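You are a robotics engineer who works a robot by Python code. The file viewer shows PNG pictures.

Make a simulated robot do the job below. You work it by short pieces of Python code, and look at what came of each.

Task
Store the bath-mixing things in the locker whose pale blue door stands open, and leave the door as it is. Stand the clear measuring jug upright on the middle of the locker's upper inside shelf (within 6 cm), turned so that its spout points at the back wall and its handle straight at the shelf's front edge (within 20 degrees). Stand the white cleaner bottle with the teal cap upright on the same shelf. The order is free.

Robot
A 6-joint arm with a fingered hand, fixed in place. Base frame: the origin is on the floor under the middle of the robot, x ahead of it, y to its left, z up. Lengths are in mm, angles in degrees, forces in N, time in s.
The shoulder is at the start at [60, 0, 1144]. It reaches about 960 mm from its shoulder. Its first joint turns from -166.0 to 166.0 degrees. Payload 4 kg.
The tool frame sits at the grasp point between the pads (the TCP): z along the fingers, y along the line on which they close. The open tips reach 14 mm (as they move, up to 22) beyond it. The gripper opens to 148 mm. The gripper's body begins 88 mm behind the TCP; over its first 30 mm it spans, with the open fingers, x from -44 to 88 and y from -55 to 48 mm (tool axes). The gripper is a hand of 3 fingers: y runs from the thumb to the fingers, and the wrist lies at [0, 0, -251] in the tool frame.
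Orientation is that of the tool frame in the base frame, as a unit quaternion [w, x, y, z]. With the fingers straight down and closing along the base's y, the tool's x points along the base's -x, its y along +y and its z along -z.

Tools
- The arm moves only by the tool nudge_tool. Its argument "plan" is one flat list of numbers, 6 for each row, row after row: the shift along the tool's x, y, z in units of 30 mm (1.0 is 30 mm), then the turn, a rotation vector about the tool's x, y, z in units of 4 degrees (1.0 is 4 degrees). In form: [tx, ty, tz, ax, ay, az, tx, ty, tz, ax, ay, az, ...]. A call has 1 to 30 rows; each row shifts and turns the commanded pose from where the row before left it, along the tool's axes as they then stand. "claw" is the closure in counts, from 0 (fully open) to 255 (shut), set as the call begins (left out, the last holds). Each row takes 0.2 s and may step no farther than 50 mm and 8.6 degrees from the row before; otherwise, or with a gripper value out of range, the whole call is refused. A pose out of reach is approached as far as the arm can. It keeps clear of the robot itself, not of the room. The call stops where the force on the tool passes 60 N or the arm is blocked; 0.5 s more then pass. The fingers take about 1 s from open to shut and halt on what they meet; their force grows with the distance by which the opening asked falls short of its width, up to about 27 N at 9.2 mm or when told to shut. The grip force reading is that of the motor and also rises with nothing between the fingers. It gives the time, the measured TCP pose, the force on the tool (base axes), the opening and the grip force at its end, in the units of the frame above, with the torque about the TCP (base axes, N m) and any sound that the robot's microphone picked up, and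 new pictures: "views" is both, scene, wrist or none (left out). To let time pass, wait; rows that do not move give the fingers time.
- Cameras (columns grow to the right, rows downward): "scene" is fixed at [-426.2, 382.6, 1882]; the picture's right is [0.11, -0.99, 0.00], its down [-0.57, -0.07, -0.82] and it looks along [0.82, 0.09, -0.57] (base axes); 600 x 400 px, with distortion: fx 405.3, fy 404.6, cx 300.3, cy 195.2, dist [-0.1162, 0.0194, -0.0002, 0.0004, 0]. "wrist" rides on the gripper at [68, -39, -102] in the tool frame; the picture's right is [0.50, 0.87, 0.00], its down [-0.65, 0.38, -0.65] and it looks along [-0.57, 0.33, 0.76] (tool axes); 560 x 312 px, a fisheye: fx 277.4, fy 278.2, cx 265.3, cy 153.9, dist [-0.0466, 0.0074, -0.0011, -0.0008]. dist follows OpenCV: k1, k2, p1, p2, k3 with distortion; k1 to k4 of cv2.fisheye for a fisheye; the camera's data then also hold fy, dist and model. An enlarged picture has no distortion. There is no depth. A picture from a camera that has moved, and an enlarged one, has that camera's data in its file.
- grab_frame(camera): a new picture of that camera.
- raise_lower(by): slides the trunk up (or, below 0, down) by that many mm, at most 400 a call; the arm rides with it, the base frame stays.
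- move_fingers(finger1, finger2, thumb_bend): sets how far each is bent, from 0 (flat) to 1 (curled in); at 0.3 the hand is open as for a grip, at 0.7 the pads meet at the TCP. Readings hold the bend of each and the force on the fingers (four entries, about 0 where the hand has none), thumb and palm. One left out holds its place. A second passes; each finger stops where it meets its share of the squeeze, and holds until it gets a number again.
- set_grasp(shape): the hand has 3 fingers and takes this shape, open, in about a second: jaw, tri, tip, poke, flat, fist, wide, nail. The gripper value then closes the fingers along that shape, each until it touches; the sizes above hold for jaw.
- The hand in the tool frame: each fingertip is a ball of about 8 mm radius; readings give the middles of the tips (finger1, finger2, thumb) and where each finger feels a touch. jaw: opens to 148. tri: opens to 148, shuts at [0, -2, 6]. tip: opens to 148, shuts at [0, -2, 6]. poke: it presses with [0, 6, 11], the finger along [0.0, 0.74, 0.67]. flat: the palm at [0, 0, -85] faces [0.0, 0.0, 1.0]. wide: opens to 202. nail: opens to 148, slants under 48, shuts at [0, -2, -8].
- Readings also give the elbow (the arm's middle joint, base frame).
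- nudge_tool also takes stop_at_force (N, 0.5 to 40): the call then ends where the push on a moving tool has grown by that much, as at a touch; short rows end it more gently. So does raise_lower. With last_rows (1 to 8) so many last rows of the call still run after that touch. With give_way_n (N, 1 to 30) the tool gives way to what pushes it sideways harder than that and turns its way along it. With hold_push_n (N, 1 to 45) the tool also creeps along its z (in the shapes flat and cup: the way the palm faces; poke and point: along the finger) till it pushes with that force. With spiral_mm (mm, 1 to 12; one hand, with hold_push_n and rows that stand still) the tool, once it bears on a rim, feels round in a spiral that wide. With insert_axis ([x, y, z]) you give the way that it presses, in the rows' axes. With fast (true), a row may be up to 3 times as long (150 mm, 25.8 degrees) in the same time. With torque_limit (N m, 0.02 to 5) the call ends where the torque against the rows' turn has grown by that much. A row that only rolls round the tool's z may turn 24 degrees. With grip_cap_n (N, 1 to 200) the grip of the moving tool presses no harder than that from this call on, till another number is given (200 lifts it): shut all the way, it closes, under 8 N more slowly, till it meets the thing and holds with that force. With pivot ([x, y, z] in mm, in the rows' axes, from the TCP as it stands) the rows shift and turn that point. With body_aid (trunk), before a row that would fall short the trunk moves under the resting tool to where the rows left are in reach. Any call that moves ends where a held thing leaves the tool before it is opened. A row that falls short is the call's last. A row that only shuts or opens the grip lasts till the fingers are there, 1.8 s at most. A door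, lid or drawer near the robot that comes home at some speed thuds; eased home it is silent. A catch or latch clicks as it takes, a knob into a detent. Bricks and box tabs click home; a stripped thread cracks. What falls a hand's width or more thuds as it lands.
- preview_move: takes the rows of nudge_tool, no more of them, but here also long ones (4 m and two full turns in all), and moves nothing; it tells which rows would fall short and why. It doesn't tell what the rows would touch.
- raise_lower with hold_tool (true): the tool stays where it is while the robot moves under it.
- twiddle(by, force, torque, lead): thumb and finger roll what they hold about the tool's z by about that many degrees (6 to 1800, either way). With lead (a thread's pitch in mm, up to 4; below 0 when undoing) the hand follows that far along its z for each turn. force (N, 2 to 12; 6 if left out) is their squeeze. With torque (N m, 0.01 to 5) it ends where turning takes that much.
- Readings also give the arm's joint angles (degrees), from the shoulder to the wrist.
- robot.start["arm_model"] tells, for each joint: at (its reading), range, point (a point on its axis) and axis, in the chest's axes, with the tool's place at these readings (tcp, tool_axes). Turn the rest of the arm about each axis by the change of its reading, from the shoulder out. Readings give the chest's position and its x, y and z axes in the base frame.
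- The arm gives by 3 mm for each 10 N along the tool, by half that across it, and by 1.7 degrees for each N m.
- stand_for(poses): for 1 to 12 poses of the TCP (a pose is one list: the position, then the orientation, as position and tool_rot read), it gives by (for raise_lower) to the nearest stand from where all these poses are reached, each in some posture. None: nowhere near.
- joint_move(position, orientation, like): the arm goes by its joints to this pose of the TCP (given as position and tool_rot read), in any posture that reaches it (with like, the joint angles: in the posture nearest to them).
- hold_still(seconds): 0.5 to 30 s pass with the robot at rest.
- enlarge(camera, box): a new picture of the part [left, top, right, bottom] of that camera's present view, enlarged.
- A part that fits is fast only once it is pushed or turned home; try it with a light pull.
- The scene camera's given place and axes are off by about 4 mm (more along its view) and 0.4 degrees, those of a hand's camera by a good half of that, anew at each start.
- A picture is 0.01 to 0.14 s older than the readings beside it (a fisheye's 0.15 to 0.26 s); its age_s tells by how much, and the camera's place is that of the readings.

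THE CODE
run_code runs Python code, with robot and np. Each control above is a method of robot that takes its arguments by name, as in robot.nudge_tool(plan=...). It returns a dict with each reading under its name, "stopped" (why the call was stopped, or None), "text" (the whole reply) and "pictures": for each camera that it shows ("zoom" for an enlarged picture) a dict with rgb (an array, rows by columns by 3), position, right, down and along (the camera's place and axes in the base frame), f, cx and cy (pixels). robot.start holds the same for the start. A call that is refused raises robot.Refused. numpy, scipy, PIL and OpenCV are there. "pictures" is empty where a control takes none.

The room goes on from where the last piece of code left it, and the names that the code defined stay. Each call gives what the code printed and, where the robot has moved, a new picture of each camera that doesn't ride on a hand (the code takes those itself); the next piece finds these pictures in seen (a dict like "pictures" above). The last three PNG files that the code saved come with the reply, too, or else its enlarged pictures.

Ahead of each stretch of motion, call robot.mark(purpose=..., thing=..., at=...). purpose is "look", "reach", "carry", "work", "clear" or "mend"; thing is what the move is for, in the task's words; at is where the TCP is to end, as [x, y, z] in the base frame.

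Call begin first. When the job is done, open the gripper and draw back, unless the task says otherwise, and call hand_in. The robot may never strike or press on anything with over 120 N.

Request:
begin()

```text
The code runs in /workdir/runs/start0.
t: 0.0
position: [321.1, 109.8, 1464.1]
tool_rot: [0.001, 0.0, 1.0, 0.0]
force: [0.3, 0.2, 1.4]
wrist_torque: [-0.03, 0.01, 0.0]
finger_gap: 147.8
grasp_force: 0.1
shape: jaw
bend: [0.3, 0.3, 0.3]
finger forces: [0.0, 0.2, 0.0, 0.0, 0.0, 0.1]
fingertips: [[71.0, 40.1, 5.2], [-70.1, 39.9, 5.8], [0.2, -81.9, 5.5]]
joint angles: [-22.7, -1.9, 0.0, 64.2, -72.4, 162.0, -139.8]
elbow: [86.7, 11.7, 1536.8]
trunk travel left (down, up): [-575.0, 15.0]
chest position: [1.0, 0.1, 1143.1]
chest axes: [[1.0, 0.0004, 0.0002], [-0.0004, 1.0, -0.0006], [-0.0002, 0.0006, 1.0]]
at 0 s; pictures: scene
```

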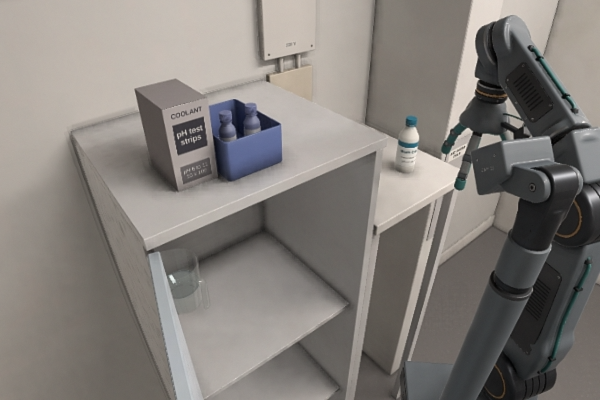

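```python
import numpy as np, cv2
from PIL import Image
print(robot.start.keys())
print(robot.start['arm_model'])
for k,v in robot.start['pictures'].items():
    print(k,{a:(b if a!='rgb' else b.shape) for a,b in v.items()})
w=robot.grab_frame(camera='wrist')
p=w['pictures']['wrist']
print({a:(b if a!='rgb' else b.shape) for a,b in p.items()})
Image.fromarray(p['rgb']).resize((1120,624),Image.LANCZOS).save('w0.png')
s=robot.grab_frame(camera='scene')
Image.fromarray(s['pictures']['scene']['rgb']).resize((1500,1000),Image.LANCZOS).save('s0.png')
```

```text
dict_keys(['stopped', 'text', 't', 'position', 'tool_rot', 'force', 'wrist_torque', 'finger_gap', 'grasp_force', 'shape', 'bend', 'finger forces', 'fingertips', 'joint angles', 'elbow', 'trunk travel left (down, up)', 'chest position', 'chest axes', 'pictures', 'arm_model'])
{'at': [-22.65, -1.9, 0.0, 64.21, -72.36, 161.97, -139.75], 'range': [[-164.0, 164.0], [-84.0, 118.0], [0.0, 0.0], [2.0, 147.0], [-164.0, 164.0], [-164.0, 164.0], [-172.0, 172.0]], 'point': [[60.2, -0.6, -165.5], [60.2, -0.6, 0.5], [56.6, -2.2, 118.1], [83.0, 8.6, 393.7], [148.4, 35.9, 473.3], [321.7, 108.1, 571.9], [321.8, 108.3, 501.9]], 'axis': [[-0.0002, 0.0006, -1.0], [-0.3851, 0.9229, 0.0006], [0.0, 0.0, 0.0], [-0.3851, 0.9229, 0.0006], [0.8173, 0.3408, 0.4646], [0.6614, 0.5607, -0.4982], [0.0014, 0.0019, -1.0]], 'slides': [False, False, False, False, False, False, False], 'tcp': [322.1, 108.6, 321.2], 'tool_axes': [[-1.0, -0.0004, -0.0014], [-0.0004, 1.0, 0.0019], [0.0014, 0.0019, -1.0]]}
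scene {'position': array([-426.2,  382.6, 1882. ]), 'right': array([ 0.1149, -0.9934,  0.    ]), 'down': array([-0.5668, -0.0656, -0.8212]), 'along': array([ 0.8158,  0.0944, -0.5706]), 'f': 405.3, 'cx': 300.3, 'cy': 195.2, 'fy': 404.6, 'dist': array([-0.1162,  0.0194, -0.0002,  0.0004,  0.    ]), 'model': 'radial', 'age_s': 0.095, 'rgb': (400, 600, 3)}
wrist {'position': array([ 251.7,   69.8, 1565.8]), 'right': array([-5.009e-01,  8.655e-01,  2.000e-04]), 'down': array([0.653 , 0.3777, 0.6564]), 'along': array([ 0.5681,  0.3289, -0.7544]), 'f': 277.4, 'cx': 265.3, 'cy': 153.9, 'fy': 278.2, 'dist': array([-0.0466,  0.0074, -0.0011, -0.0008]), 'model': 'fisheye', 'age_s': 0.181, 'rgb': (312, 560, 3)}
{'position': array([ 251.7,   69.8, 1565.8]), 'right': array([-5.009e-01,  8.655e-01,  2.000e-04]), 'down': array([0.653 , 0.3777, 0.6564]), 'along': array([ 0.5681,  0.3289, -0.7544]), 'f': 277.4, 'cx': 265.3, 'cy': 153.9, 'fy': 278.2, 'dist': array([-0.0466,  0.0074, -0.0011, -0.0008]), 'model': 'fisheye', 'age_s': 0.181, 'rgb': (312, 560, 3)}
at 0 s; pictures: w0.png, s0.png
```

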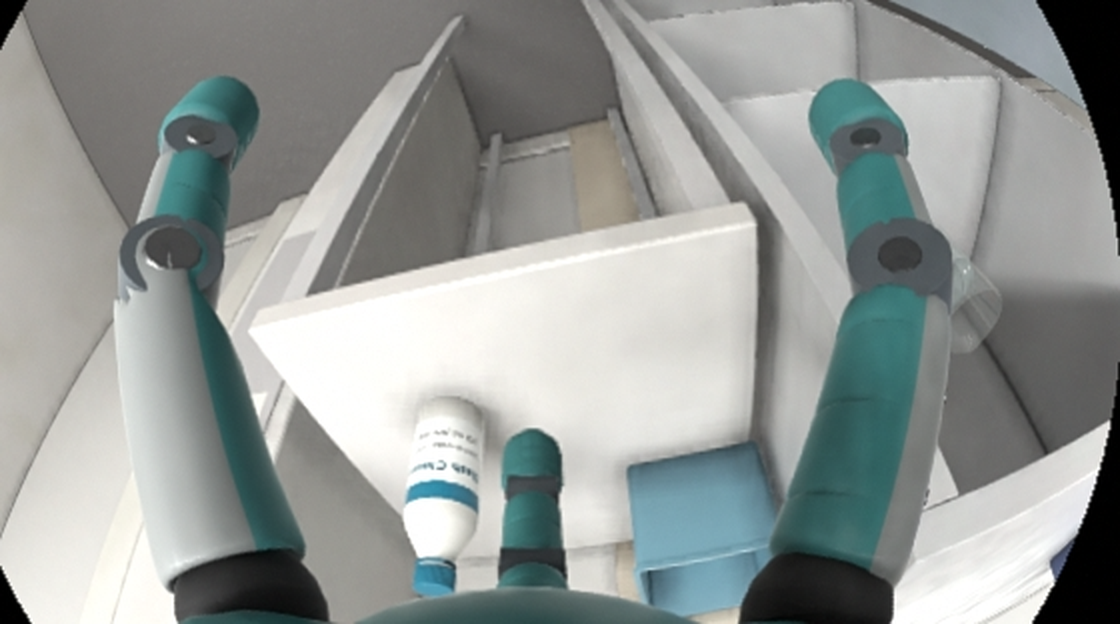

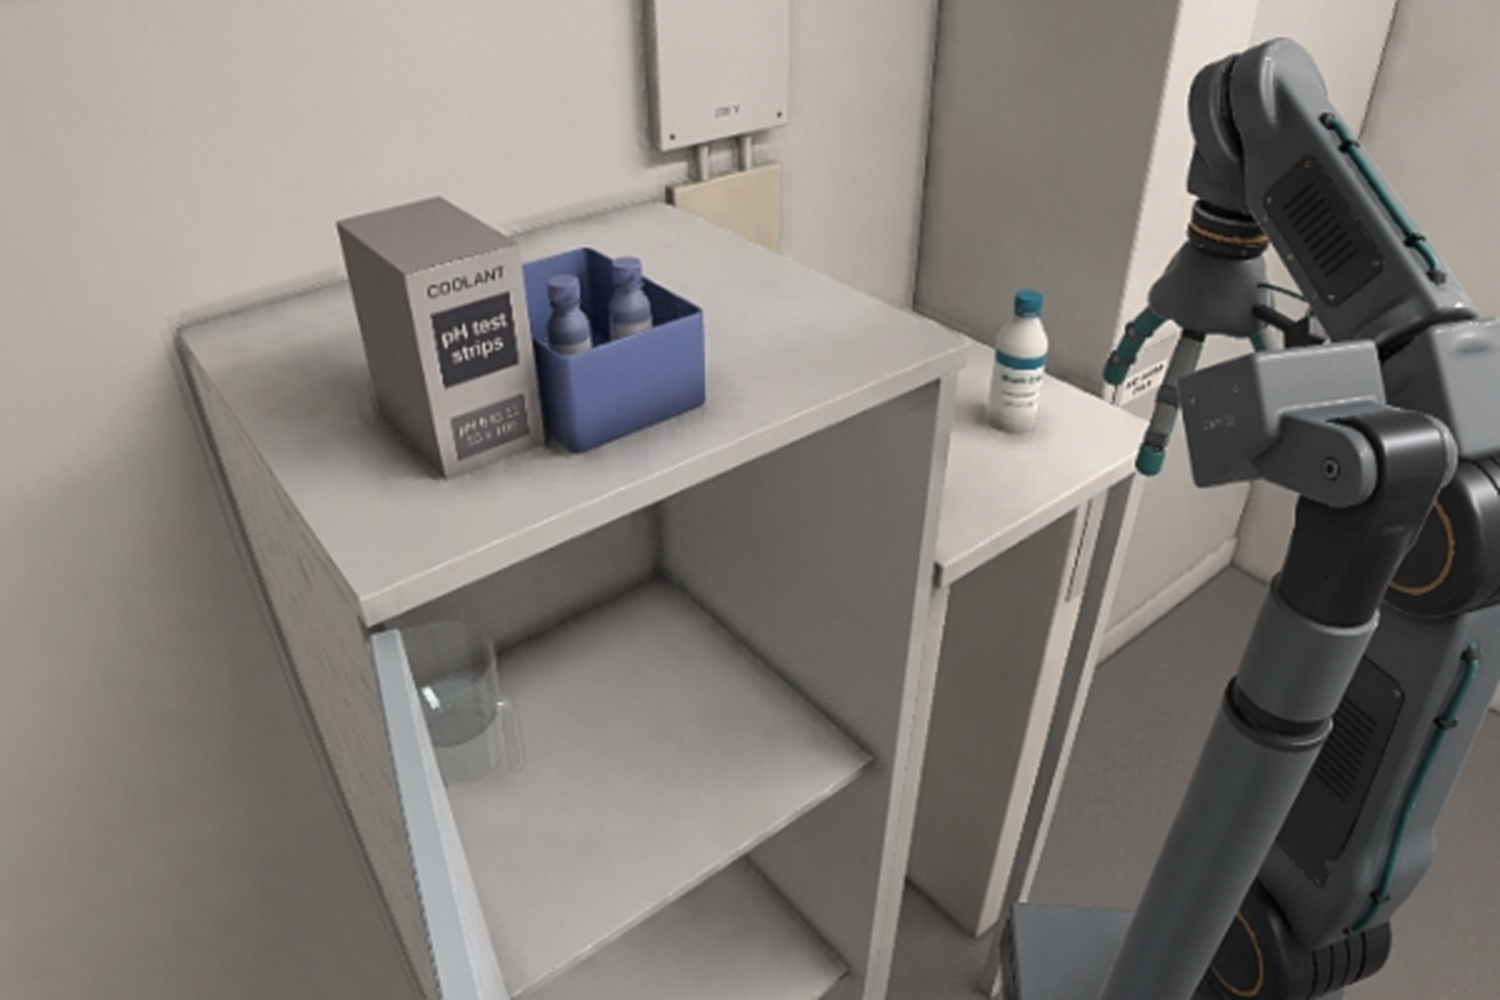

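```python
S0=s['pictures']['scene']; W0=p
z1=robot.enlarge(camera='scene',box=[140,230,240,330])['pictures']['zoom']
z2=robot.enlarge(camera='scene',box=[370,100,470,200])['pictures']['zoom']
z3=robot.enlarge(camera='wrist',box=[440,100,540,200])['pictures']['zoom']
for z in (z1,z2,z3): print({a:(b if a!='rgb' else b.shape) for a,b in z.items()})
```

```text
{'position': array([-426.2,  382.6, 1882. ]), 'right': array([ 0.1149, -0.9934,  0.    ]), 'down': array([-0.5668, -0.0656, -0.8212]), 'along': array([ 0.8158,  0.0944, -0.5706]), 'f': 1534.5, 'cx': 728.0, 'cy': -132.6, 'age_s': 0.095, 'rgb': (396, 600, 3)}
{'position': array([-426.2,  382.6, 1882. ]), 'right': array([ 0.1149, -0.9934,  0.    ]), 'down': array([-0.5668, -0.0656, -0.8212]), 'along': array([ 0.8158,  0.0944, -0.5706]), 'f': 1559.1, 'cx': -169.9, 'cy': 376.6, 'age_s': 0.095, 'rgb': (396, 600, 3)}
{'position': array([ 251.7,   69.8, 1565.8]), 'right': array([-5.009e-01,  8.655e-01,  2.000e-04]), 'down': array([0.653 , 0.3777, 0.6564]), 'along': array([ 0.5681,  0.3289, -0.7544]), 'f': 563.7, 'cx': -421.0, 'cy': 294.4, 'age_s': 0.181, 'rgb': (560, 560, 3)}
at 0 s; pictures: 004_zoom.png, 005_zoom.png, 006_zoom.png
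```

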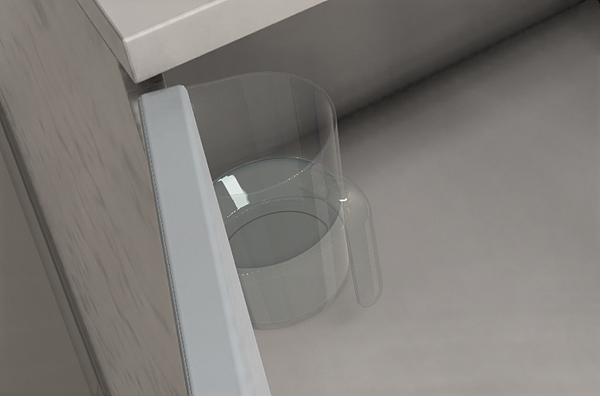

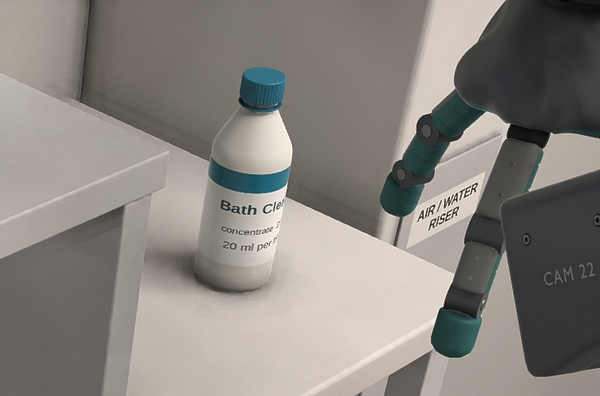

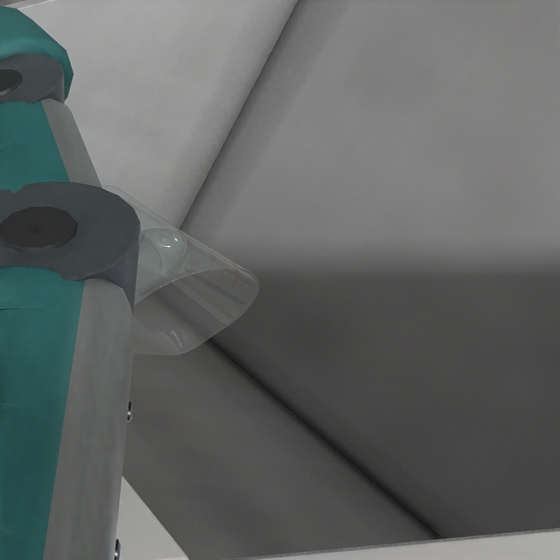

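```python
from scipy.spatial.transform import Rotation as Rot
from scipy.optimize import least_squares
np.set_printoptions(precision=2,suppress=True,linewidth=150)
def ray(c,u,v):
    m=c.get('model')
    K=np.array([[c['f'],0,c['cx']],[0,c.get('fy',c['f']),c['cy']],[0,0,1.]])
    pt=np.array([[[u,v]]],float)
    if m=='fisheye':
        x=(u-c['cx'])/c['f']; y=(v-c['cy'])/c['fy']; td=np.hypot(x,y); k=c['dist']; t=td
        for _ in range(30):
            f=t*(1+k[0]*t**2+k[1]*t**4+k[2]*t**6+k[3]*t**8)-td
            df=1+3*k[0]*t**2+5*k[1]*t**4+7*k[2]*t**6+9*k[3]*t**8
            t-=f/df
        d=np.array([np.sin(t)*x/td,np.sin(t)*y/td,np.cos(t)])
    elif m=='radial':
        q=cv2.undistortPointsIter(pt,K,np.array(c['dist']),None,None,(3,50,1e-9))[0,0]; d=np.array([q[0],q[1],1])
    else:
        d=np.array([(u-c['cx'])/c['f'],(v-c['cy'])/c.get('fy',c['f']),1])
    D=d[0]*np.array(c['right'])+d[1]*np.array(c['down'])+d[2]*np.array(c['along'])
    return np.array(c['position'],float),D/np.linalg.norm(D)
def proj(c,P):
    P=np.atleast_2d(np.array(P,float))-c['position']
    X=np.stack([P@c['right'],P@c['down'],P@c['along']],1); m=c.get('model')
    if m=='fisheye':
        r=np.hypot(X[:,0],X[:,1]); t=np.arctan2(r,X[:,2]); k=c['dist']
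        td=t*(1+k[0]*t**2+k[1]*t**4+k[2]*t**6+k[3]*t**8)
        x=X[:,0]/r*td; y=X[:,1]/r*td
    else:
        x=X[:,0]/X[:,2]; y=X[:,1]/X[:,2]
        if m=='radial':
            k=c['dist']; r2=x*x+y*y; g=1+k[0]*r2+k[1]*r2*r2
            x,y=x*g+2*k[2]*x*y+k[3]*(r2+2*x*x), y*g+k[2]*(r2+2*y*y)+2*k[3]*x*y
    return np.stack([c['f']*x+c['cx'],c.get('fy',c['f'])*y+c['cy']],1)
def tri(*rs):
    A=np.zeros((3,3));b=np.zeros(3)
    for o,d in rs:
        M=np.eye(3)-np.outer(d,d);A+=M;b+=M@o
    P=np.linalg.solve(A,b)
    return P,[round(float(np.linalg.norm(np.cross(P-o,d))),1) for o,d in rs]
def onz(r,z):
    o,d=r; return o+d*(z-o[2])/d[2]
def Sr(u,v): return ray(S0,(u+.5)/2.5-.5,(v+.5)/2.5-.5)
def Wr(u,v): return ray(W0,(u+.5)/2-.5,(v+.5)/2-.5)
print('table corner',tri(Sr(1149,422),Wr(250,328)))
print('cap top',tri(ray(z2,263,76),Wr(435,587)))
z4=robot.enlarge(camera='wrist',box=[170,180,290,310])['pictures']['zoom']
z5=robot.enlarge(camera='wrist',box=[330,0,530,130])['pictures']['zoom']
z6=robot.enlarge(camera='wrist',box=[400,170,550,310])['pictures']['zoom']
```

```text
table corner (array([ 626.07,   20.56, 1267.78]), [15.1, 15.1])
cap top (array([ 611.99,  199.55, 1433.08]), [1.5, 1.5])
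at 0 s; pictures: 007_zoom.png, 008_zoom.png, 009_zoom.png
```

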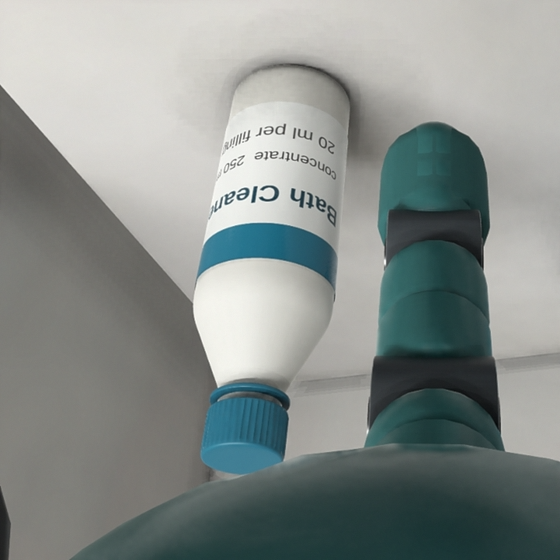

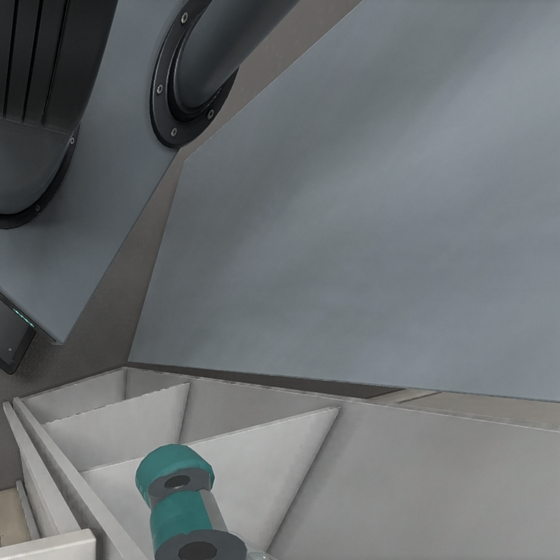

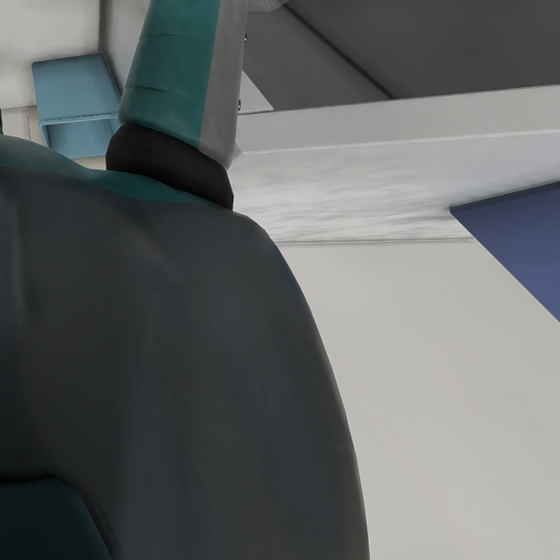

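```python
e1=robot.enlarge(camera='scene',box=[240,200,400,400])['pictures']['zoom']
e2=robot.enlarge(camera='scene',box=[320,100,470,250])['pictures']['zoom']
e3=robot.enlarge(camera='scene',box=[110,210,280,400])['pictures']['zoom']
def line2(r1,r2,r3,r4):
    n1=np.cross(r1[1],r2[1]);n2=np.cross(r3[1],r4[1]);n1/=np.linalg.norm(n1);n2/=np.linalg.norm(n2)
    d=np.cross(n1,n2);s_=np.linalg.norm(d);d/=s_
    pts=[]
    for r in (r1,r2):
        t=(r3[0]-r[0])@n2/(r[1]@n2);pts.append(r[0]+t*r[1])
    for r in (r3,r4):
        t=(r1[0]-r[0])@n1/(r[1]@n1);pts.append(r[0]+t*r[1])
    return d,s_,np.array(pts)
print(line2(Sr(873,760),Sr(510,995),ray(z5,338,407),ray(z5,82,472)))
print(line2(Sr(362,601),Sr(965,343),ray(z6,243,152),ray(z6,559,126)))
```

```text
(array([ 0.71, -0.7 , -0.02]), np.float64(0.1140274313898498), array([[ 334.3 ,  333.48,  990.  ],
       [   9.68,  653.48,  999.84],
       [   1.53,  661.53, 1000.08],
       [ 310.58,  356.86,  990.72]]))
(array([-0.71,  0.7 , -0.  ]), np.float64(0.4121854127275221), array([[ -30.4 ,  649.44, 1510.32],
       [ 331.97,  294.72, 1510.99],
       [ 331.17,  295.49, 1510.99],
       [ 230.36,  394.18, 1510.81]]))
at 0 s; pictures: 010_zoom.png, 011_zoom.png, 012_zoom.png
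```

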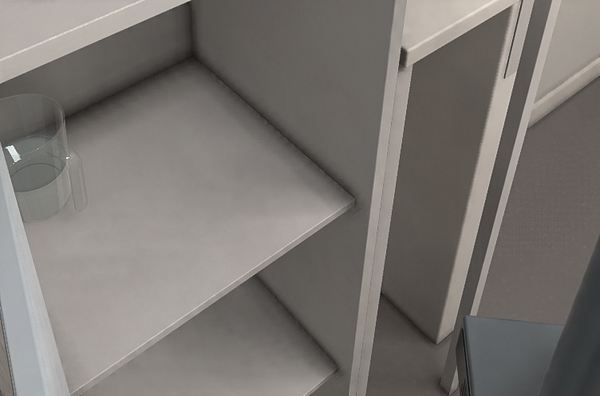

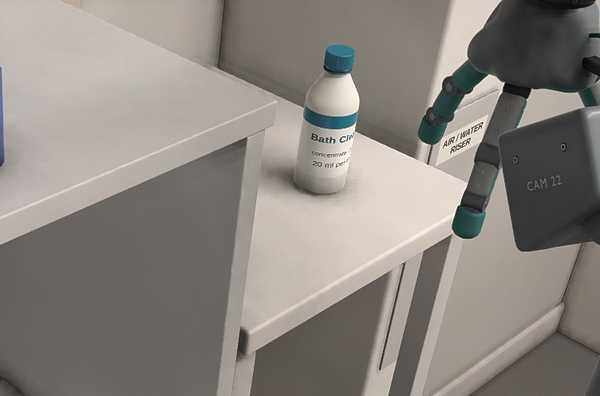

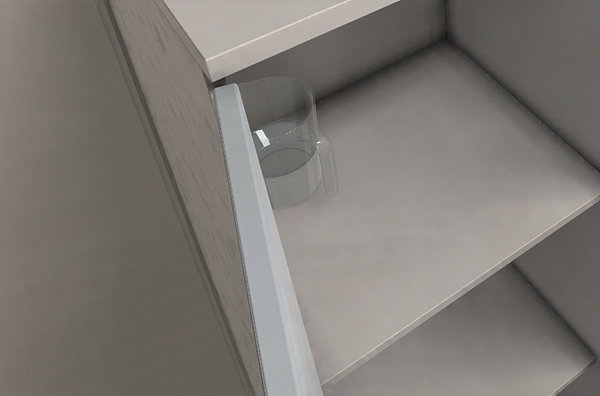

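```python
zt=1511
FL=onz(ray(e3,206,60),zt);FR=onz(ray(e2,275,101),zt);BR=onz(Sr(667,203),zt);BL=onz(Sr(178,330),zt)
print(FL,FR,BR,BL)
ex=(FR-FL)/np.linalg.norm(FR-FL); print('yaw',np.degrees(np.arctan2(ex[1],ex[0])),np.linalg.norm(FR-FL))
print('side',np.degrees(np.arctan2(*(BR-FR)[[1,0]])),np.degrees(np.arctan2(*(BL-FL)[[1,0]])),np.linalg.norm(BR-FR),np.linalg.norm(BL-FL))
ey=np.array([-ex[1],ex[0],0]); O=(FL+FR)/2; O[2]=0
RL=np.stack([ex,ey,[0,0,1]],1)
def L(P): return RL.T@(np.array(P,float)-O)
def B(p): return RL@np.array(p,float)+O
print('O',O,'robot base in L',L([0,0,0]),'shoulder',L([60,0,1144]),'tcp',L([321,110,1464]))
def onL(r,ax,val):
    o,d=r; o=L(o); d=RL.T@d; return o+d*(val-o[ax])/d[ax]
for z in (980,1000,1020,1040,1060,1080):
    print(z,'FR',L(onz(ray(e1,355,200),z)),'BR',L(onz(ray(e1,192,57),z)),'F',L(onz(ray(e1,72,393),z)),'wFL',L(onz(ray(z5,338,407),z)),'wF',L(onz(ray(z5,82,472),z)))
print('top underside',onL(ray(e2,273,125),1,0),onL(ray(e3,211,81),1,0))
print('wall front faces',onL(ray(e2,250,136),1,0),onL(ray(e2,266,130),1,0),onL(ray(e2,218,394),1,0),onL(ray(e2,232,394),1,0))
print('wall front faces',onL(ray(e2,250,136),1,15),onL(ray(e2,266,130),1,15),onL(ray(e2,218,394),1,15),onL(ray(e2,232,394),1,15))
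print('table corners',[tri(ray(e2,243,335),Wr(748,224))], tri(ray(e2,243,353),Wr(745,204)))
cap=tri(ray(z2,263,76),ray(z4,242,458));print(cap,L(cap[0]))
```

```text
[ -30.71  649.75 1511.  ] [ 331.12  292.13 1511.  ] [ 641.65  599.78 1511.  ] [ 288.79  970.94 1511.  ]
yaw -44.664983909625406 508.73607502009753
side 44.732503623163964 45.15117785538025 437.12435025540293 453.03150730307897
O [150.2  470.94   0.  ] robot base in L [ 224.23 -440.54    0.  ] shoulder [ 266.9  -398.36 1144.  ] tcp [ 375.2  -136.65 1464.  ]
980 FR [234.2   35.62 980.  ] BR [233.62 458.08 980.  ] F [-225.16   38.77  980.  ] wFL [-260.8    39.73  980.  ] wF [191.28  36.18 980.  ]
1000 FR [ 221.29   24.45 1000.  ] BR [ 220.73  437.55 1000.  ] F [-227.88   27.53 1000.  ] wFL [-239.8    31.07 1000.  ] wF [ 196.84   27.64 1000.  ]
1020 FR [ 208.39   13.28 1020.  ] BR [ 207.83  417.01 1020.  ] F [-230.6   16.3 1020. ] wFL [-218.81   22.41 1020.  ] wF [ 202.4   19.1 1020. ]
1040 FR [ 195.48    2.11 1040.  ] BR [ 194.94  396.48 1040.  ] F [-233.32    5.06 1040.  ] wFL [-197.81   13.75 1040.  ] wF [ 207.96   10.56 1040.  ]
1060 FR [ 182.58   -9.05 1060.  ] BR [ 182.05  375.94 1060.  ] F [-236.04   -6.18 1060.  ] wFL [-176.82    5.09 1060.  ] wF [ 213.52    2.02 1060.  ]
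1080 FR [ 169.67  -20.22 1080.  ] BR [ 169.16  355.41 1080.  ] F [-238.76  -17.41 1080.  ] wFL [-155.82   -3.58 1080.  ] wF [ 219.08   -6.52 1080.  ]
top underside [ 255.98    0.   1489.22] [-255.17    0.   1491.42]
wall front faces [ 229.08    0.   1488.38] [ 247.97    0.   1487.39] [ 228.89    0.   1214.82] [ 249.63    0.   1202.9 ]
wall front faces [ 247.57   15.   1475.77] [ 267.07   15.   1474.74] [ 247.38   15.   1193.44] [ 268.78   15.   1181.13]
table corners [(array([ 340.17,  290.73, 1265.09]), [0.7, 0.7])] (array([ 333.85,  289.25, 1248.75]), [0.7, 0.7])
(array([ 611.4 ,  199.61, 1434.73]), [0.3, 0.3]) [ 518.75  131.22 1434.73]
at 0 s; pictures: none, as the robot has not moved
```

```python
j1=robot.enlarge(camera='scene',box=[150,240,220,320])['pictures']['zoom']
j2=robot.enlarge(camera='wrist',box=[460,120,510,185])['pictures']['zoom']
def boost(c,name,sc=2,lo=None,hi=None):
    a=c['rgb'].astype(float); lo=np.percentile(a,2) if lo is None else lo; hi=np.percentile(a,98) if hi is None else hi
    a=np.clip((a-lo)/(hi-lo),0,1)*255
    im=Image.fromarray(a.astype(np.uint8)); im=im.resize((int(im.width*sc),int(im.height*sc)),Image.LANCZOS); im.save(name)
boost(j1,'j1.png',2.5,60,160); boost(j2,'j2.png',2,40,170)
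```

```text
at 0 s; pictures: j1.png, j2.png
```

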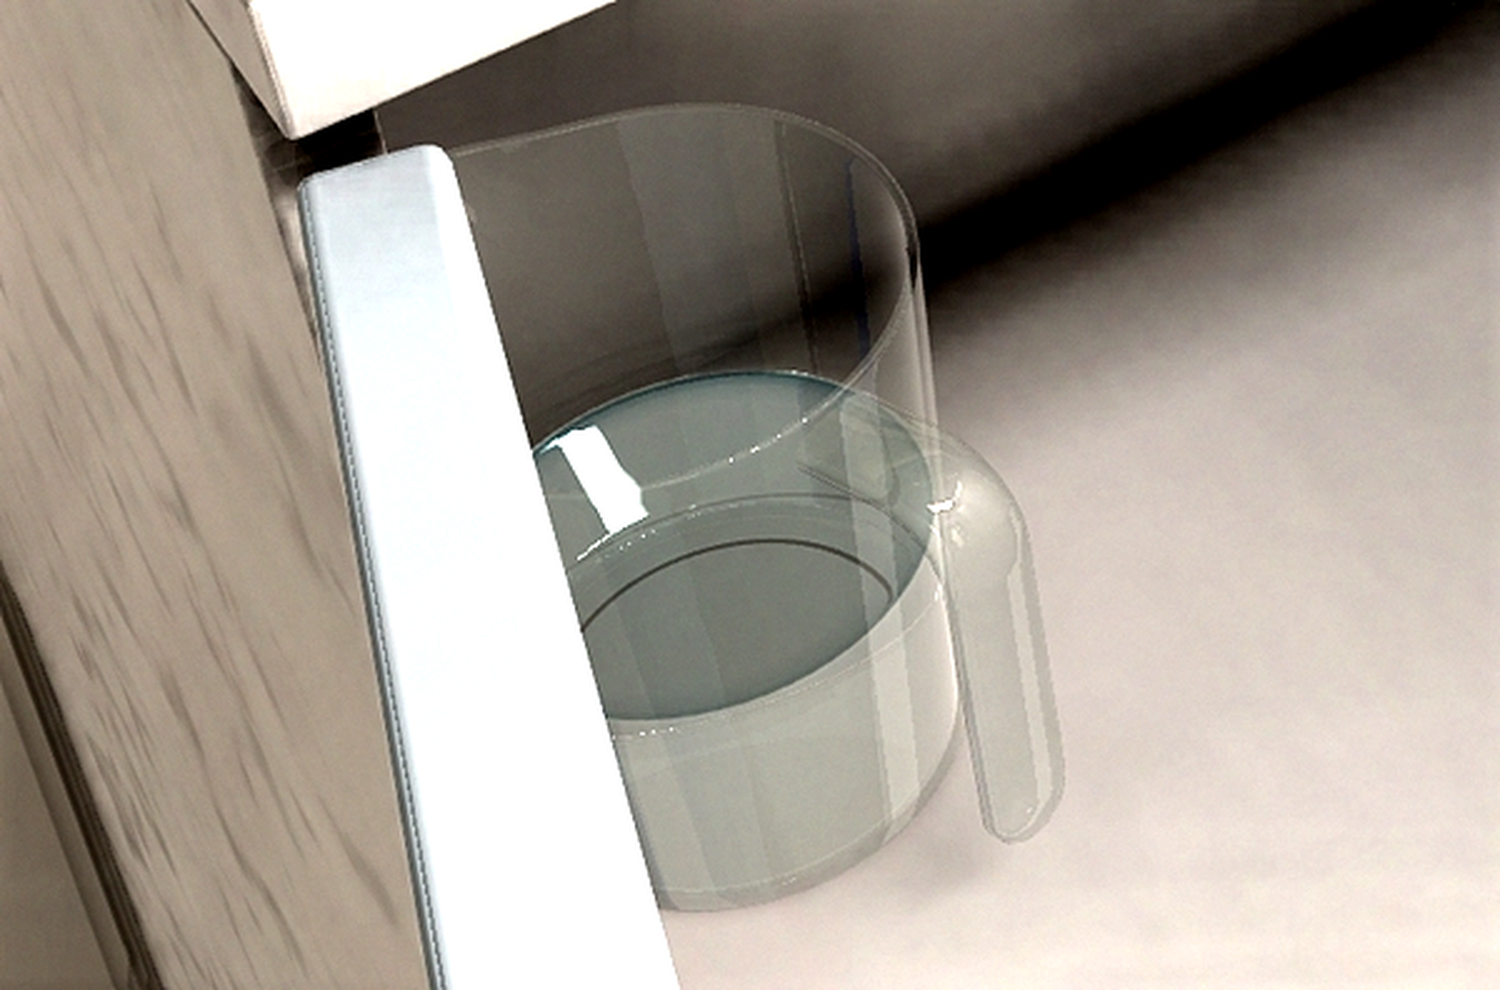

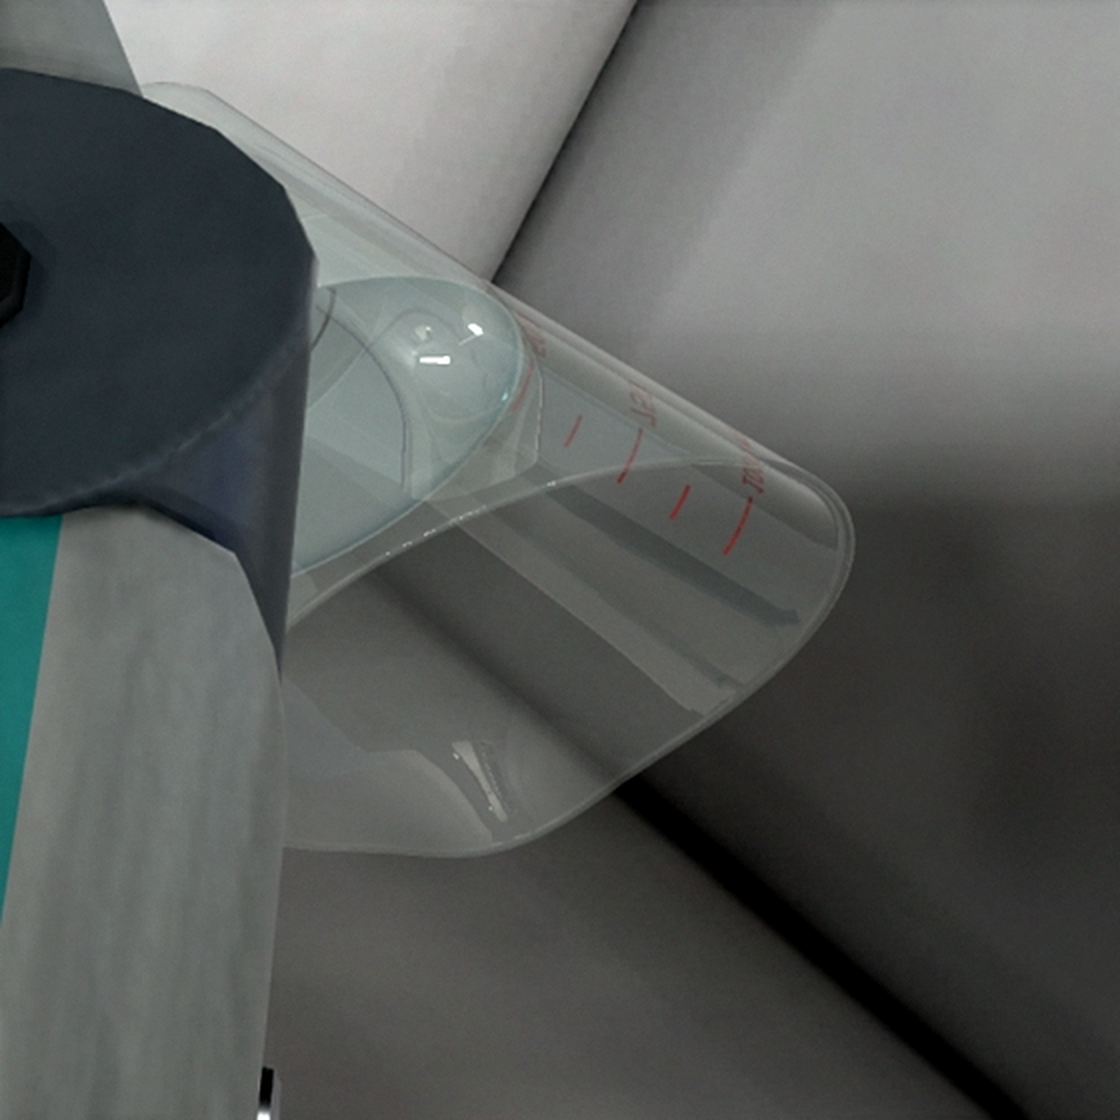

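```python
def J1(u,v): return ray(j1,(u+.5)/2.5-.5,(v+.5)/2.5-.5)
def J2(u,v): return ray(j2,(u+.5)/2-.5,(v+.5)/2-.5)
bot=[J1(*q) for q in [(665,908),(720,911),(790,898),(860,865),(920,810),(955,745)]]+[J2(*q) for q in [(150,83),(180,82)]]
liq=[J1(*q) for q in [(535,450),(600,408),(680,380),(770,372),(850,390),(915,440),(935,510),(905,590),(840,655),(760,697),(680,717),(612,718)]]+[J2(*q) for q in [(325,287),(400,277),(470,283),(515,320),(522,370),(490,435),(420,497),(340,550),(295,572)]]
rim=[J1(*q) for q in [(700,102),(780,112),(860,148),(905,200),(918,260),(895,335),(850,388),(780,435),(700,472),(620,490)]]+[J2(*q) for q in [(300,615),(390,553),(470,510),(560,480),(680,460),(790,463),(840,500),(853,555),(815,630),(740,700),(650,765)]]
def res(x):
    cx,cy,r0,zl,rl,zr,rr,zs=x; out=[]
    for rs,z,r in ((bot,zs,r0),(liq,zl,rl),(rim,zr,rr)):
        for q in rs:
            P=L(onz(q,z)); out.append(np.hypot(P[0]-cx,P[1]-cy)-r)
    return np.array(out)
f=least_squares(res,[-150,290,50,1050,52,1140,55,995]);print(f.x,res(f.x))
for name,rs in (('liq',liq),('rim',rim)):
    g=least_squares(lambda x:[np.hypot(*(L(onz(q,x[3]))[:2]-x[:2]))-x[2] for q in rs],[-150,290,50,1080]);print(name,g.x,g.fun)
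print('handle top knuckle',[ (L(t[0]),t[1]) for t in [tri(J1(975,520),J2(445,360))]])
for z in (1010,1020,1030,1040): print('handle bottom',z,L(onz(J1(1020,800),z)))
print('spout',L(onz(J2(470,857),f.x[5])))
```

```text
[-133.55  315.85   47.46 1073.78   50.8  1150.35   58.18  999.22] [-2.92 -3.05 -3.   -2.83 -2.61 -1.28  8.21  7.49 -0.91 -1.3  -1.57 -1.45 -1.1  -0.07  1.02  1.72  2.32  2.57  2.67  2.46 -3.57 -3.86 -2.8  -2.31
 -0.86  0.83  0.5   2.38  3.33 -0.97 -1.34 -1.09 -0.27  0.89  2.29  2.55  1.92  2.46  2.28  0.94 -0.21 -0.17 -1.95 -3.91 -2.93 -3.37 -2.14 -0.5
  0.74  4.78]
liq [-134.01  316.57   50.98 1073.18] [-1.39 -1.58 -1.62 -1.25 -0.71  0.43  1.48  2.02  2.42  2.45  2.35  1.98 -3.64 -3.88 -2.79 -2.27 -0.82  0.84  0.46  2.3   3.21]
rim [-133.7   317.12   58.6  1149.71] [-1.59 -1.74 -1.22 -0.19  1.12  2.59  2.85  2.16  2.6   2.29  0.28 -0.64 -0.41 -1.99 -3.72 -2.56 -2.96 -1.77 -0.31  0.71  4.51]
handle top knuckle [(array([-101.07,  233.93, 1130.72]), [4.6, 4.6])]
handle bottom 1010 [ -94.73  256.44 1010.  ]
handle bottom 1020 [ -97.63  248.13 1020.  ]
handle bottom 1030 [-100.54  239.82 1030.  ]
handle bottom 1040 [-103.44  231.51 1040.  ]
spout [-147.21  388.19 1150.35]
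at 0 s; pictures: none, as the robot has not moved
```

```python
def Rq(q): return Rot.from_quat([q[1],q[2],q[3],q[0]]).as_matrix()
def qR(R): q=Rot.from_matrix(R).as_quat(); return [q[3],q[0],q[1],q[2]]
st=robot.start; P0=np.array(st['position']); R0=Rq(st['tool_rot'])
def toolray(r,P=P0,R=R0): return R.T@(r[0]-P),R.T@r[1]
def onx(r,x): o,d=r; return o+d*(x-o[0])/d[0]
for n,q,x in (('tip',(222,110),0),('dist',(198,135),10),('mid',(172,250),11),('base',(250,590),0),('baseL',(172,590),0),('baseR',(325,580),0),('pL',(118,330),0),('pR',(228,330),0),('pL2',(135,480),0),('pR2',(275,480),0),('mL',(143,190),0),('mR',(228,190),0),('tipL',(175,110),0),('tipR',(258,110),0),('tipT',(228,77),0)):
    print(n,onx(toolray(Wr(*q)),x))
# bottle
def hd(r,C):
    o,d=r; t=((C[:2]-o[:2])@d[:2])/(d[:2]@d[:2]); P=o+t*d; return round(float(np.cross(d[:2]/np.linalg.norm(d[:2]),P[:2]-C[:2])),1),round(P[2],1)
C=cap[0]
for n,q in (('shL',(211,160)),('shR',(293,165)),('botL',(195,268)),('botR',(272,274)),('capL',(241,90)),('capR',(285,92)),('neck',(241,106))): print(n,hd(ray(z2,*q),C))
for n,q in (('shL',(193,310)),('shR',(334,310)),('botL',(232,100)),('botR',(351,100)),('capL',(201,450)),('capR',(286,450))): print(n,hd(ray(z4,*q),C))
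print('base near',onz(ray(z2,232,291),1265),onz(ray(z4,294,64),1265))
# door
for z in (1470,1485): print('door',L(onz(ray(e3,216,88),z)),L(onz(ray(e3,236,85),z)),L(onz(ray(e3,266,394),z)),L(onz(ray(e3,310,394),z)))
print('door wrist',L(onz(ray(z5,128,361),20)),L(onz(ray(z5,185,158),20)))
print('table',L(onz(Wr(752,224),1265)),L(onz(Wr(250,328),1265)),'blue box',L(onz(Wr(628,467),1265)),L(onz(Wr(756,443),1265)))
```

```text
tip [  0.   -86.41  13.71]
dist [ 10.   -78.87 -14.93]
mid [ 11.   -66.21 -46.  ]
base [  0.   -39.05 -83.82]
baseL [  0.   -48.45 -87.74]
baseR [  0.   -29.98 -79.14]
pL [  0.   -70.87 -55.44]
pR [  0.   -54.52 -46.26]
pL2 [  0.   -57.7  -75.93]
pR2 [  0.   -39.53 -67.45]
mL [  0.   -85.02 -24.49]
mR [  0.   -69.75 -13.94]
tipL [  0.   -96.15   5.57]
tipR [  0.   -78.87  20.5 ]
tipT [  0.   -94.3   30.98]
shL (26.2, np.float64(1366.7))
shR (-30.9, np.float64(1371.1))
botL (25.6, np.float64(1275.9))
botR (-30.6, np.float64(1280.4))
capL (13.2, np.float64(1422.9))
capR (-16.5, np.float64(1425.2))
neck (11.4, np.float64(1410.9))
shL (-26.9, np.float64(1382.9))
shR (28.9, np.float64(1378.1))
botL (-27.5, np.float64(1279.8))
botR (29.3, np.float64(1272.3))
capL (-14.8, np.float64(1432.9))
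capR (15.5, np.float64(1431.1))
base near [ 602.93  197.01 1265.  ] [ 596.89  193.71 1265.  ]
door [-250.05   15.78 1470.  ] [-237.      9.51 1470.  ] [-317.08 -222.91 1470.  ] [-299.37 -237.12 1470.  ]
door [-253.61   -1.83 1485.  ] [-241.04   -7.87 1485.  ] [-318.2  -231.83 1485.  ] [-301.13 -245.52 1485.  ]
door wrist [-278.76    7.55   20.  ] [-408.87 -476.36   20.  ]
table [ 258.96    5.21 1265.  ] [ 653.04   -1.97 1265.  ] blue box [ 384.37  269.6  1265.  ] [ 249.22  274.81 1265.  ]
at 0 s; pictures: none, as the robot has not moved
```

```python
h1=robot.enlarge(camera='scene',box=[430,10,600,200])['pictures']['zoom']
boost(h1,'h1.png',2.2,10,200)
h2=robot.enlarge(camera='scene',box=[380,130,600,400])['pictures']['zoom']
boost(h2,'h2.png',2.2,10,200)
```

```text
at 0 s; pictures: h1.png, h2.png
```

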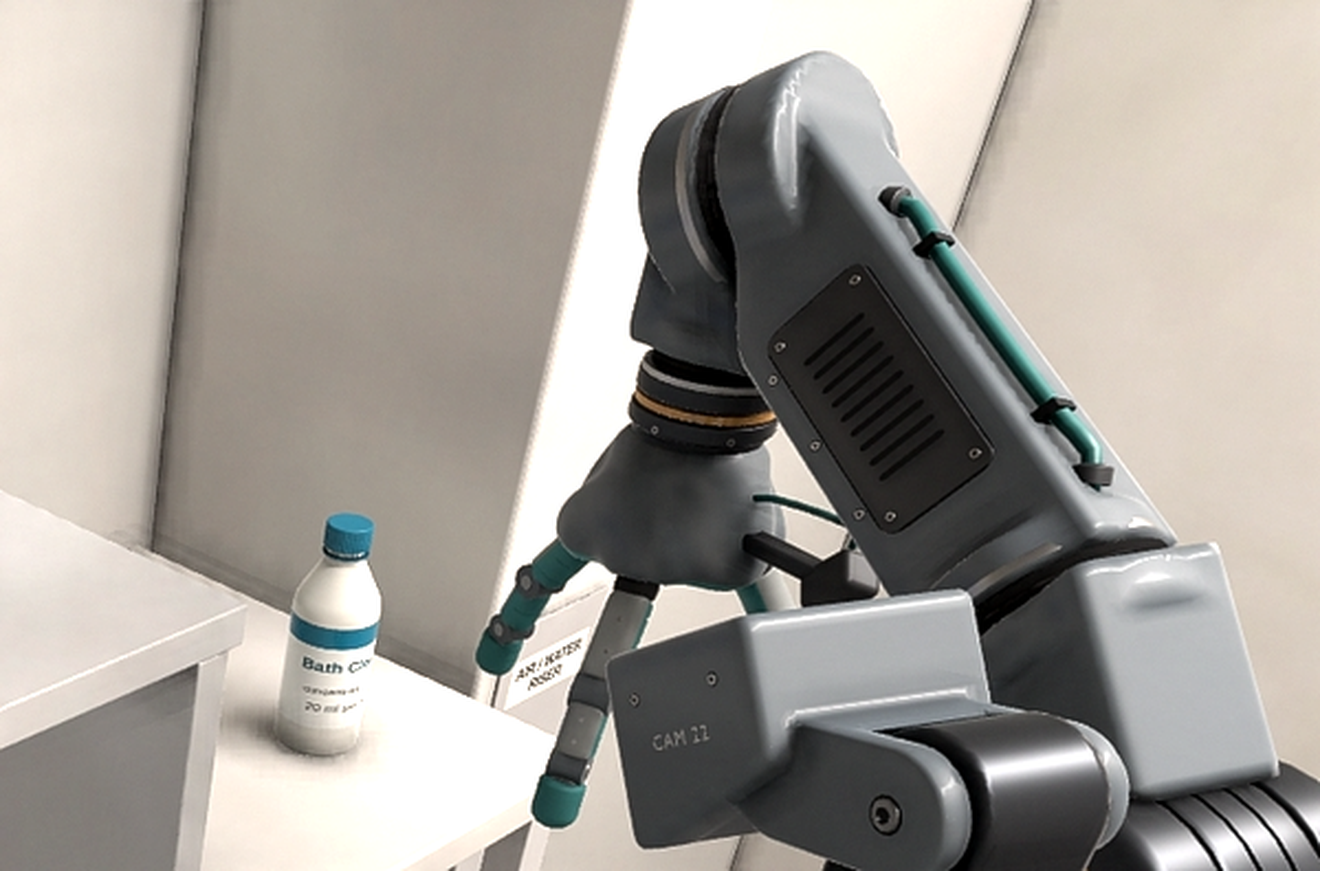

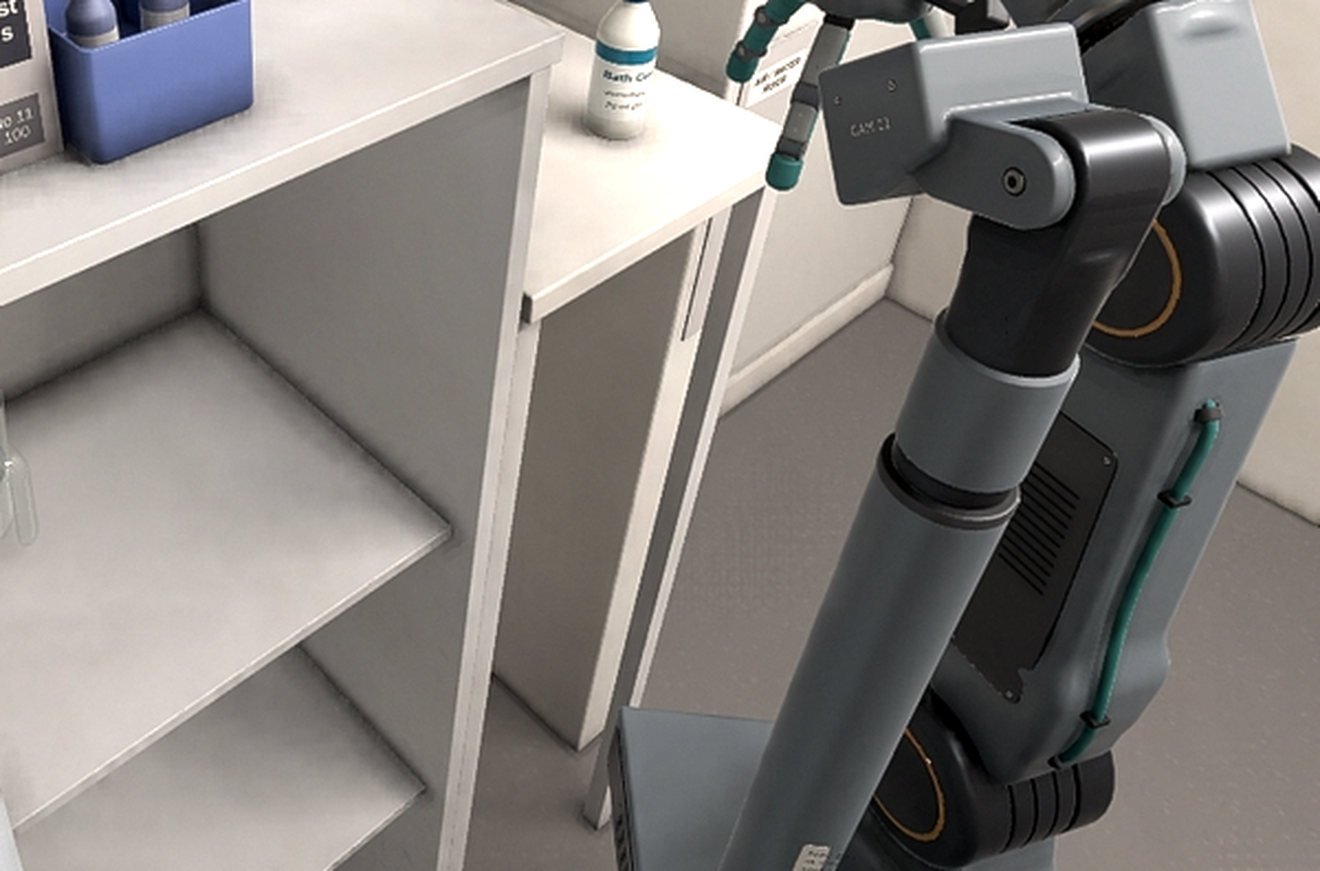

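```python
AM=robot.start['arm_model']; AT=np.array(AM['at']); PT=np.array(AM['point']); AX=np.array(AM['axis']); RG=np.array(AM['range'])
IDX=[0,1,3,4,5,6]
chest=np.array(st['chest position']); CA=np.array(st['chest axes']).T
TA=np.array(AM['tool_axes']).T; U,_,V=np.linalg.svd(TA); TA=U@V
def fk(q,ch=None):
    ch=chest if ch is None else ch
    R=np.eye(3);t=np.zeros(3);Ts=[]
    for i in IDX:
        a=AX[i]/np.linalg.norm(AX[i]); Ri=Rot.from_rotvec(a*np.radians(q[i]-AT[i])).as_matrix()
        t=t+R@(PT[i]-Ri@PT[i]); R=R@Ri; Ts.append((CA@R,CA@t+ch))
    Rr,tt=Ts[-1]
    return Rr@np.array(AM['tcp'])+tt,Rr@TA,Ts
def ik(P,R,q0,ch=None):
    def r(x):
        q=np.zeros(7);q[IDX]=x;p_,R_,_=fk(q,ch)
        return np.r_[p_-P,300*Rot.from_matrix(R_@R.T).as_rotvec()]
    f=least_squares(r,np.array(q0)[IDX],method='lm'); q=np.zeros(7);q[IDX]=f.x
    return q,np.linalg.norm(f.fun)
def oriL(head,pitch,roll=0):
    # head: degrees to the right of the locker's depth axis; pitch: down; tool x up
    h,p_=np.radians(head),np.radians(pitch)
    z=np.array([np.sin(h)*np.cos(p_),np.cos(h)*np.cos(p_),-np.sin(p_)]); y=np.array([np.cos(h),-np.sin(h),0]); x=np.cross(y,z)
    return RL@np.stack([x,y,z],1)@Rot.from_rotvec([0,0,np.radians(roll)]).as_matrix()
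def allik(P,R,ch=None,n=40):
    rng=np.random.default_rng(0);out=[]
    for _ in range(n):
        q0=rng.uniform(RG[:,0],RG[:,1]); q,e=ik(P,R,q0,ch); q=(q+180)%360-180
        if e<1 and np.all(q>=RG[:,0]-1e-6) and np.all(q<=RG[:,1]+1e-6) and not any(np.abs(q-o).max()<1 for o in out): out.append(q)
    return out
print(fk(AT)[:2])
for n,(p_,R_) in dict(pre=(B([470,25,1360]),oriL(25,12)),bot=(B([525,131,1335]),oriL(25,12)),mid=(B([300,-90,1350]),oriL(10,12)),put=(B([150,140,1062]),oriL(0,12)),jug=(B([-97,305,1075]),oriL(-3,3)),jend=(B([30,210,1075]),oriL(19,3))).items():
    print(n,[q.round(0).tolist() for q in allik(p_,R_)])
for i,tp in enumerate(st['fingertips']): print(proj(z2,P0+R0@np.array(tp)), proj(z4,P0+R0@np.array(tp)),proj(W0,P0+R0@np.array(tp))*2+.5)
print('mast',L(onz(ray(z5,195,75),300)),onz(ray(z5,195,75),300))
```

```text
(array([ 322.99,  109.02, 1464.3 ]), array([[-1., -0.,  0.],
       [-0.,  1.,  0.],
       [-0.,  0., -1.]]))
pre [[-19.0, -15.0, 0.0, 135.0, 1.0, -20.0, 98.0]]
bot [[-19.0, 4.0, 0.0, 120.0, 3.0, -26.0, 100.0]]
mid []
put [[-67.0, 39.0, 0.0, 141.0, 50.0, -93.0, 117.0]]
jug [[-83.0, 59.0, 0.0, 84.0, -156.0, 68.0, -133.0], [-83.0, 59.0, 0.0, 84.0, 61.0, -67.0, 84.0]]
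jend [[-86.0, 51.0, 0.0, 105.0, 90.0, -90.0, 96.0], [-86.0, 51.0, 0.0, 105.0, -144.0, 90.0, -138.0]]
[[454.48 335.16]] [[1064.35 -462.27]] [[837.91 128.13]]
[[402.15 200.38]] [[426.24 170.81]] [[528.93 455.78]]
[[665.72 276.49]] [[-210.56 -461.07]] [[221.79 129.06]]
mast [-268.93 -542.69  300.  ] [-422.56  274.02  300.  ]
at 0 s; pictures: none, as the robot has not moved
```

```python
t=tri(Sr(1010,905),ray(z5,62,343));print('plate corner',t)
mb=onz(ray(z5,195,80),t[0][2]);print('mast base',mb,L(mb))
for q in [(1170,990),(1280,710),(1325,620),(1370,440),(1270,410),(1190,430)]: print(q,hd(Sr(*q),mb))
for h in (25,35,40,45,50):
  for pt in (12,20):
    print(h,pt,[q.round(0).tolist() for q in allik(B([525,131,1335]),oriL(h,pt),n=25)])
for h in (0,10,20,30):
    print('put',h,[q.round(0).tolist() for q in allik(B([150,140,1062]),oriL(h,12),n=25)])
```

```text
plate corner (array([176.63, 189.84, 968.78]), [0.1, 0.1])
mast base [-64.63 168.81 968.78] [  59.59 -365.9   968.78]
(1170, 990) (-18.1, np.float64(1266.0))
(1280, 710) (-6.5, np.float64(1519.9))
(1325, 620) (-8.6, np.float64(1580.4))
(1370, 440) (2.1, np.float64(1672.8))
(1270, 410) (42.8, np.float64(1674.3))
(1190, 430) (71.8, np.float64(1657.7))
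25 12 [[-19.0, 4.0, 0.0, 120.0, 3.0, -26.0, 100.0]]
25 20 [[-19.0, 3.0, 0.0, 115.0, -8.0, -9.0, 102.0]]
35 12 [[-26.0, 5.0, 0.0, 120.0, 44.0, -30.0, 68.0], [-26.0, 5.0, 0.0, 120.0, -152.0, 30.0, -128.0]]
35 20 [[-25.0, 4.0, 0.0, 114.0, 69.0, -18.0, 37.0], [-25.0, 4.0, 0.0, 114.0, -121.0, 18.0, -152.0]]
40 12 [[-29.0, 6.0, 0.0, 118.0, 59.0, -36.0, 58.0], [-29.0, 6.0, 0.0, 118.0, -139.0, 36.0, -140.0]]
40 20 [[-28.0, 5.0, 0.0, 113.0, 82.0, -26.0, 30.0], [-28.0, 5.0, 0.0, 113.0, -111.0, 26.0, -163.0]]
45 12 [[-32.0, 7.0, 0.0, 117.0, -130.0, 42.0, -149.0], [-32.0, 7.0, 0.0, 117.0, 72.0, -42.0, 53.0]]
45 20 [[-31.0, 6.0, 0.0, 111.0, -106.0, 34.0, -169.0], [-31.0, 6.0, 0.0, 111.0, 91.0, -34.0, 29.0]]
50 12 [[-35.0, 9.0, 0.0, 114.0, -124.0, 49.0, -156.0], [-35.0, 9.0, 0.0, 114.0, 82.0, -49.0, 50.0]]
50 20 [[-34.0, 8.0, 0.0, 109.0, 98.0, -42.0, 29.0]]
put 0 [[-67.0, 39.0, 0.0, 141.0, 50.0, -93.0, 117.0]]
put 10 [[-74.0, 39.0, 0.0, 137.0, 65.0, -89.0, 114.0]]
put 20 [[-79.0, 41.0, 0.0, 131.0, 80.0, -87.0, 108.0], [-79.0, 41.0, 0.0, 131.0, -150.0, 87.0, -123.0]]
put 30 [[-82.0, 42.0, 0.0, 123.0, 95.0, -86.0, 102.0], [-82.0, 42.0, 0.0, 123.0, -135.0, 86.0, -129.0]]
at 0 s; pictures: none, as the robot has not moved
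```

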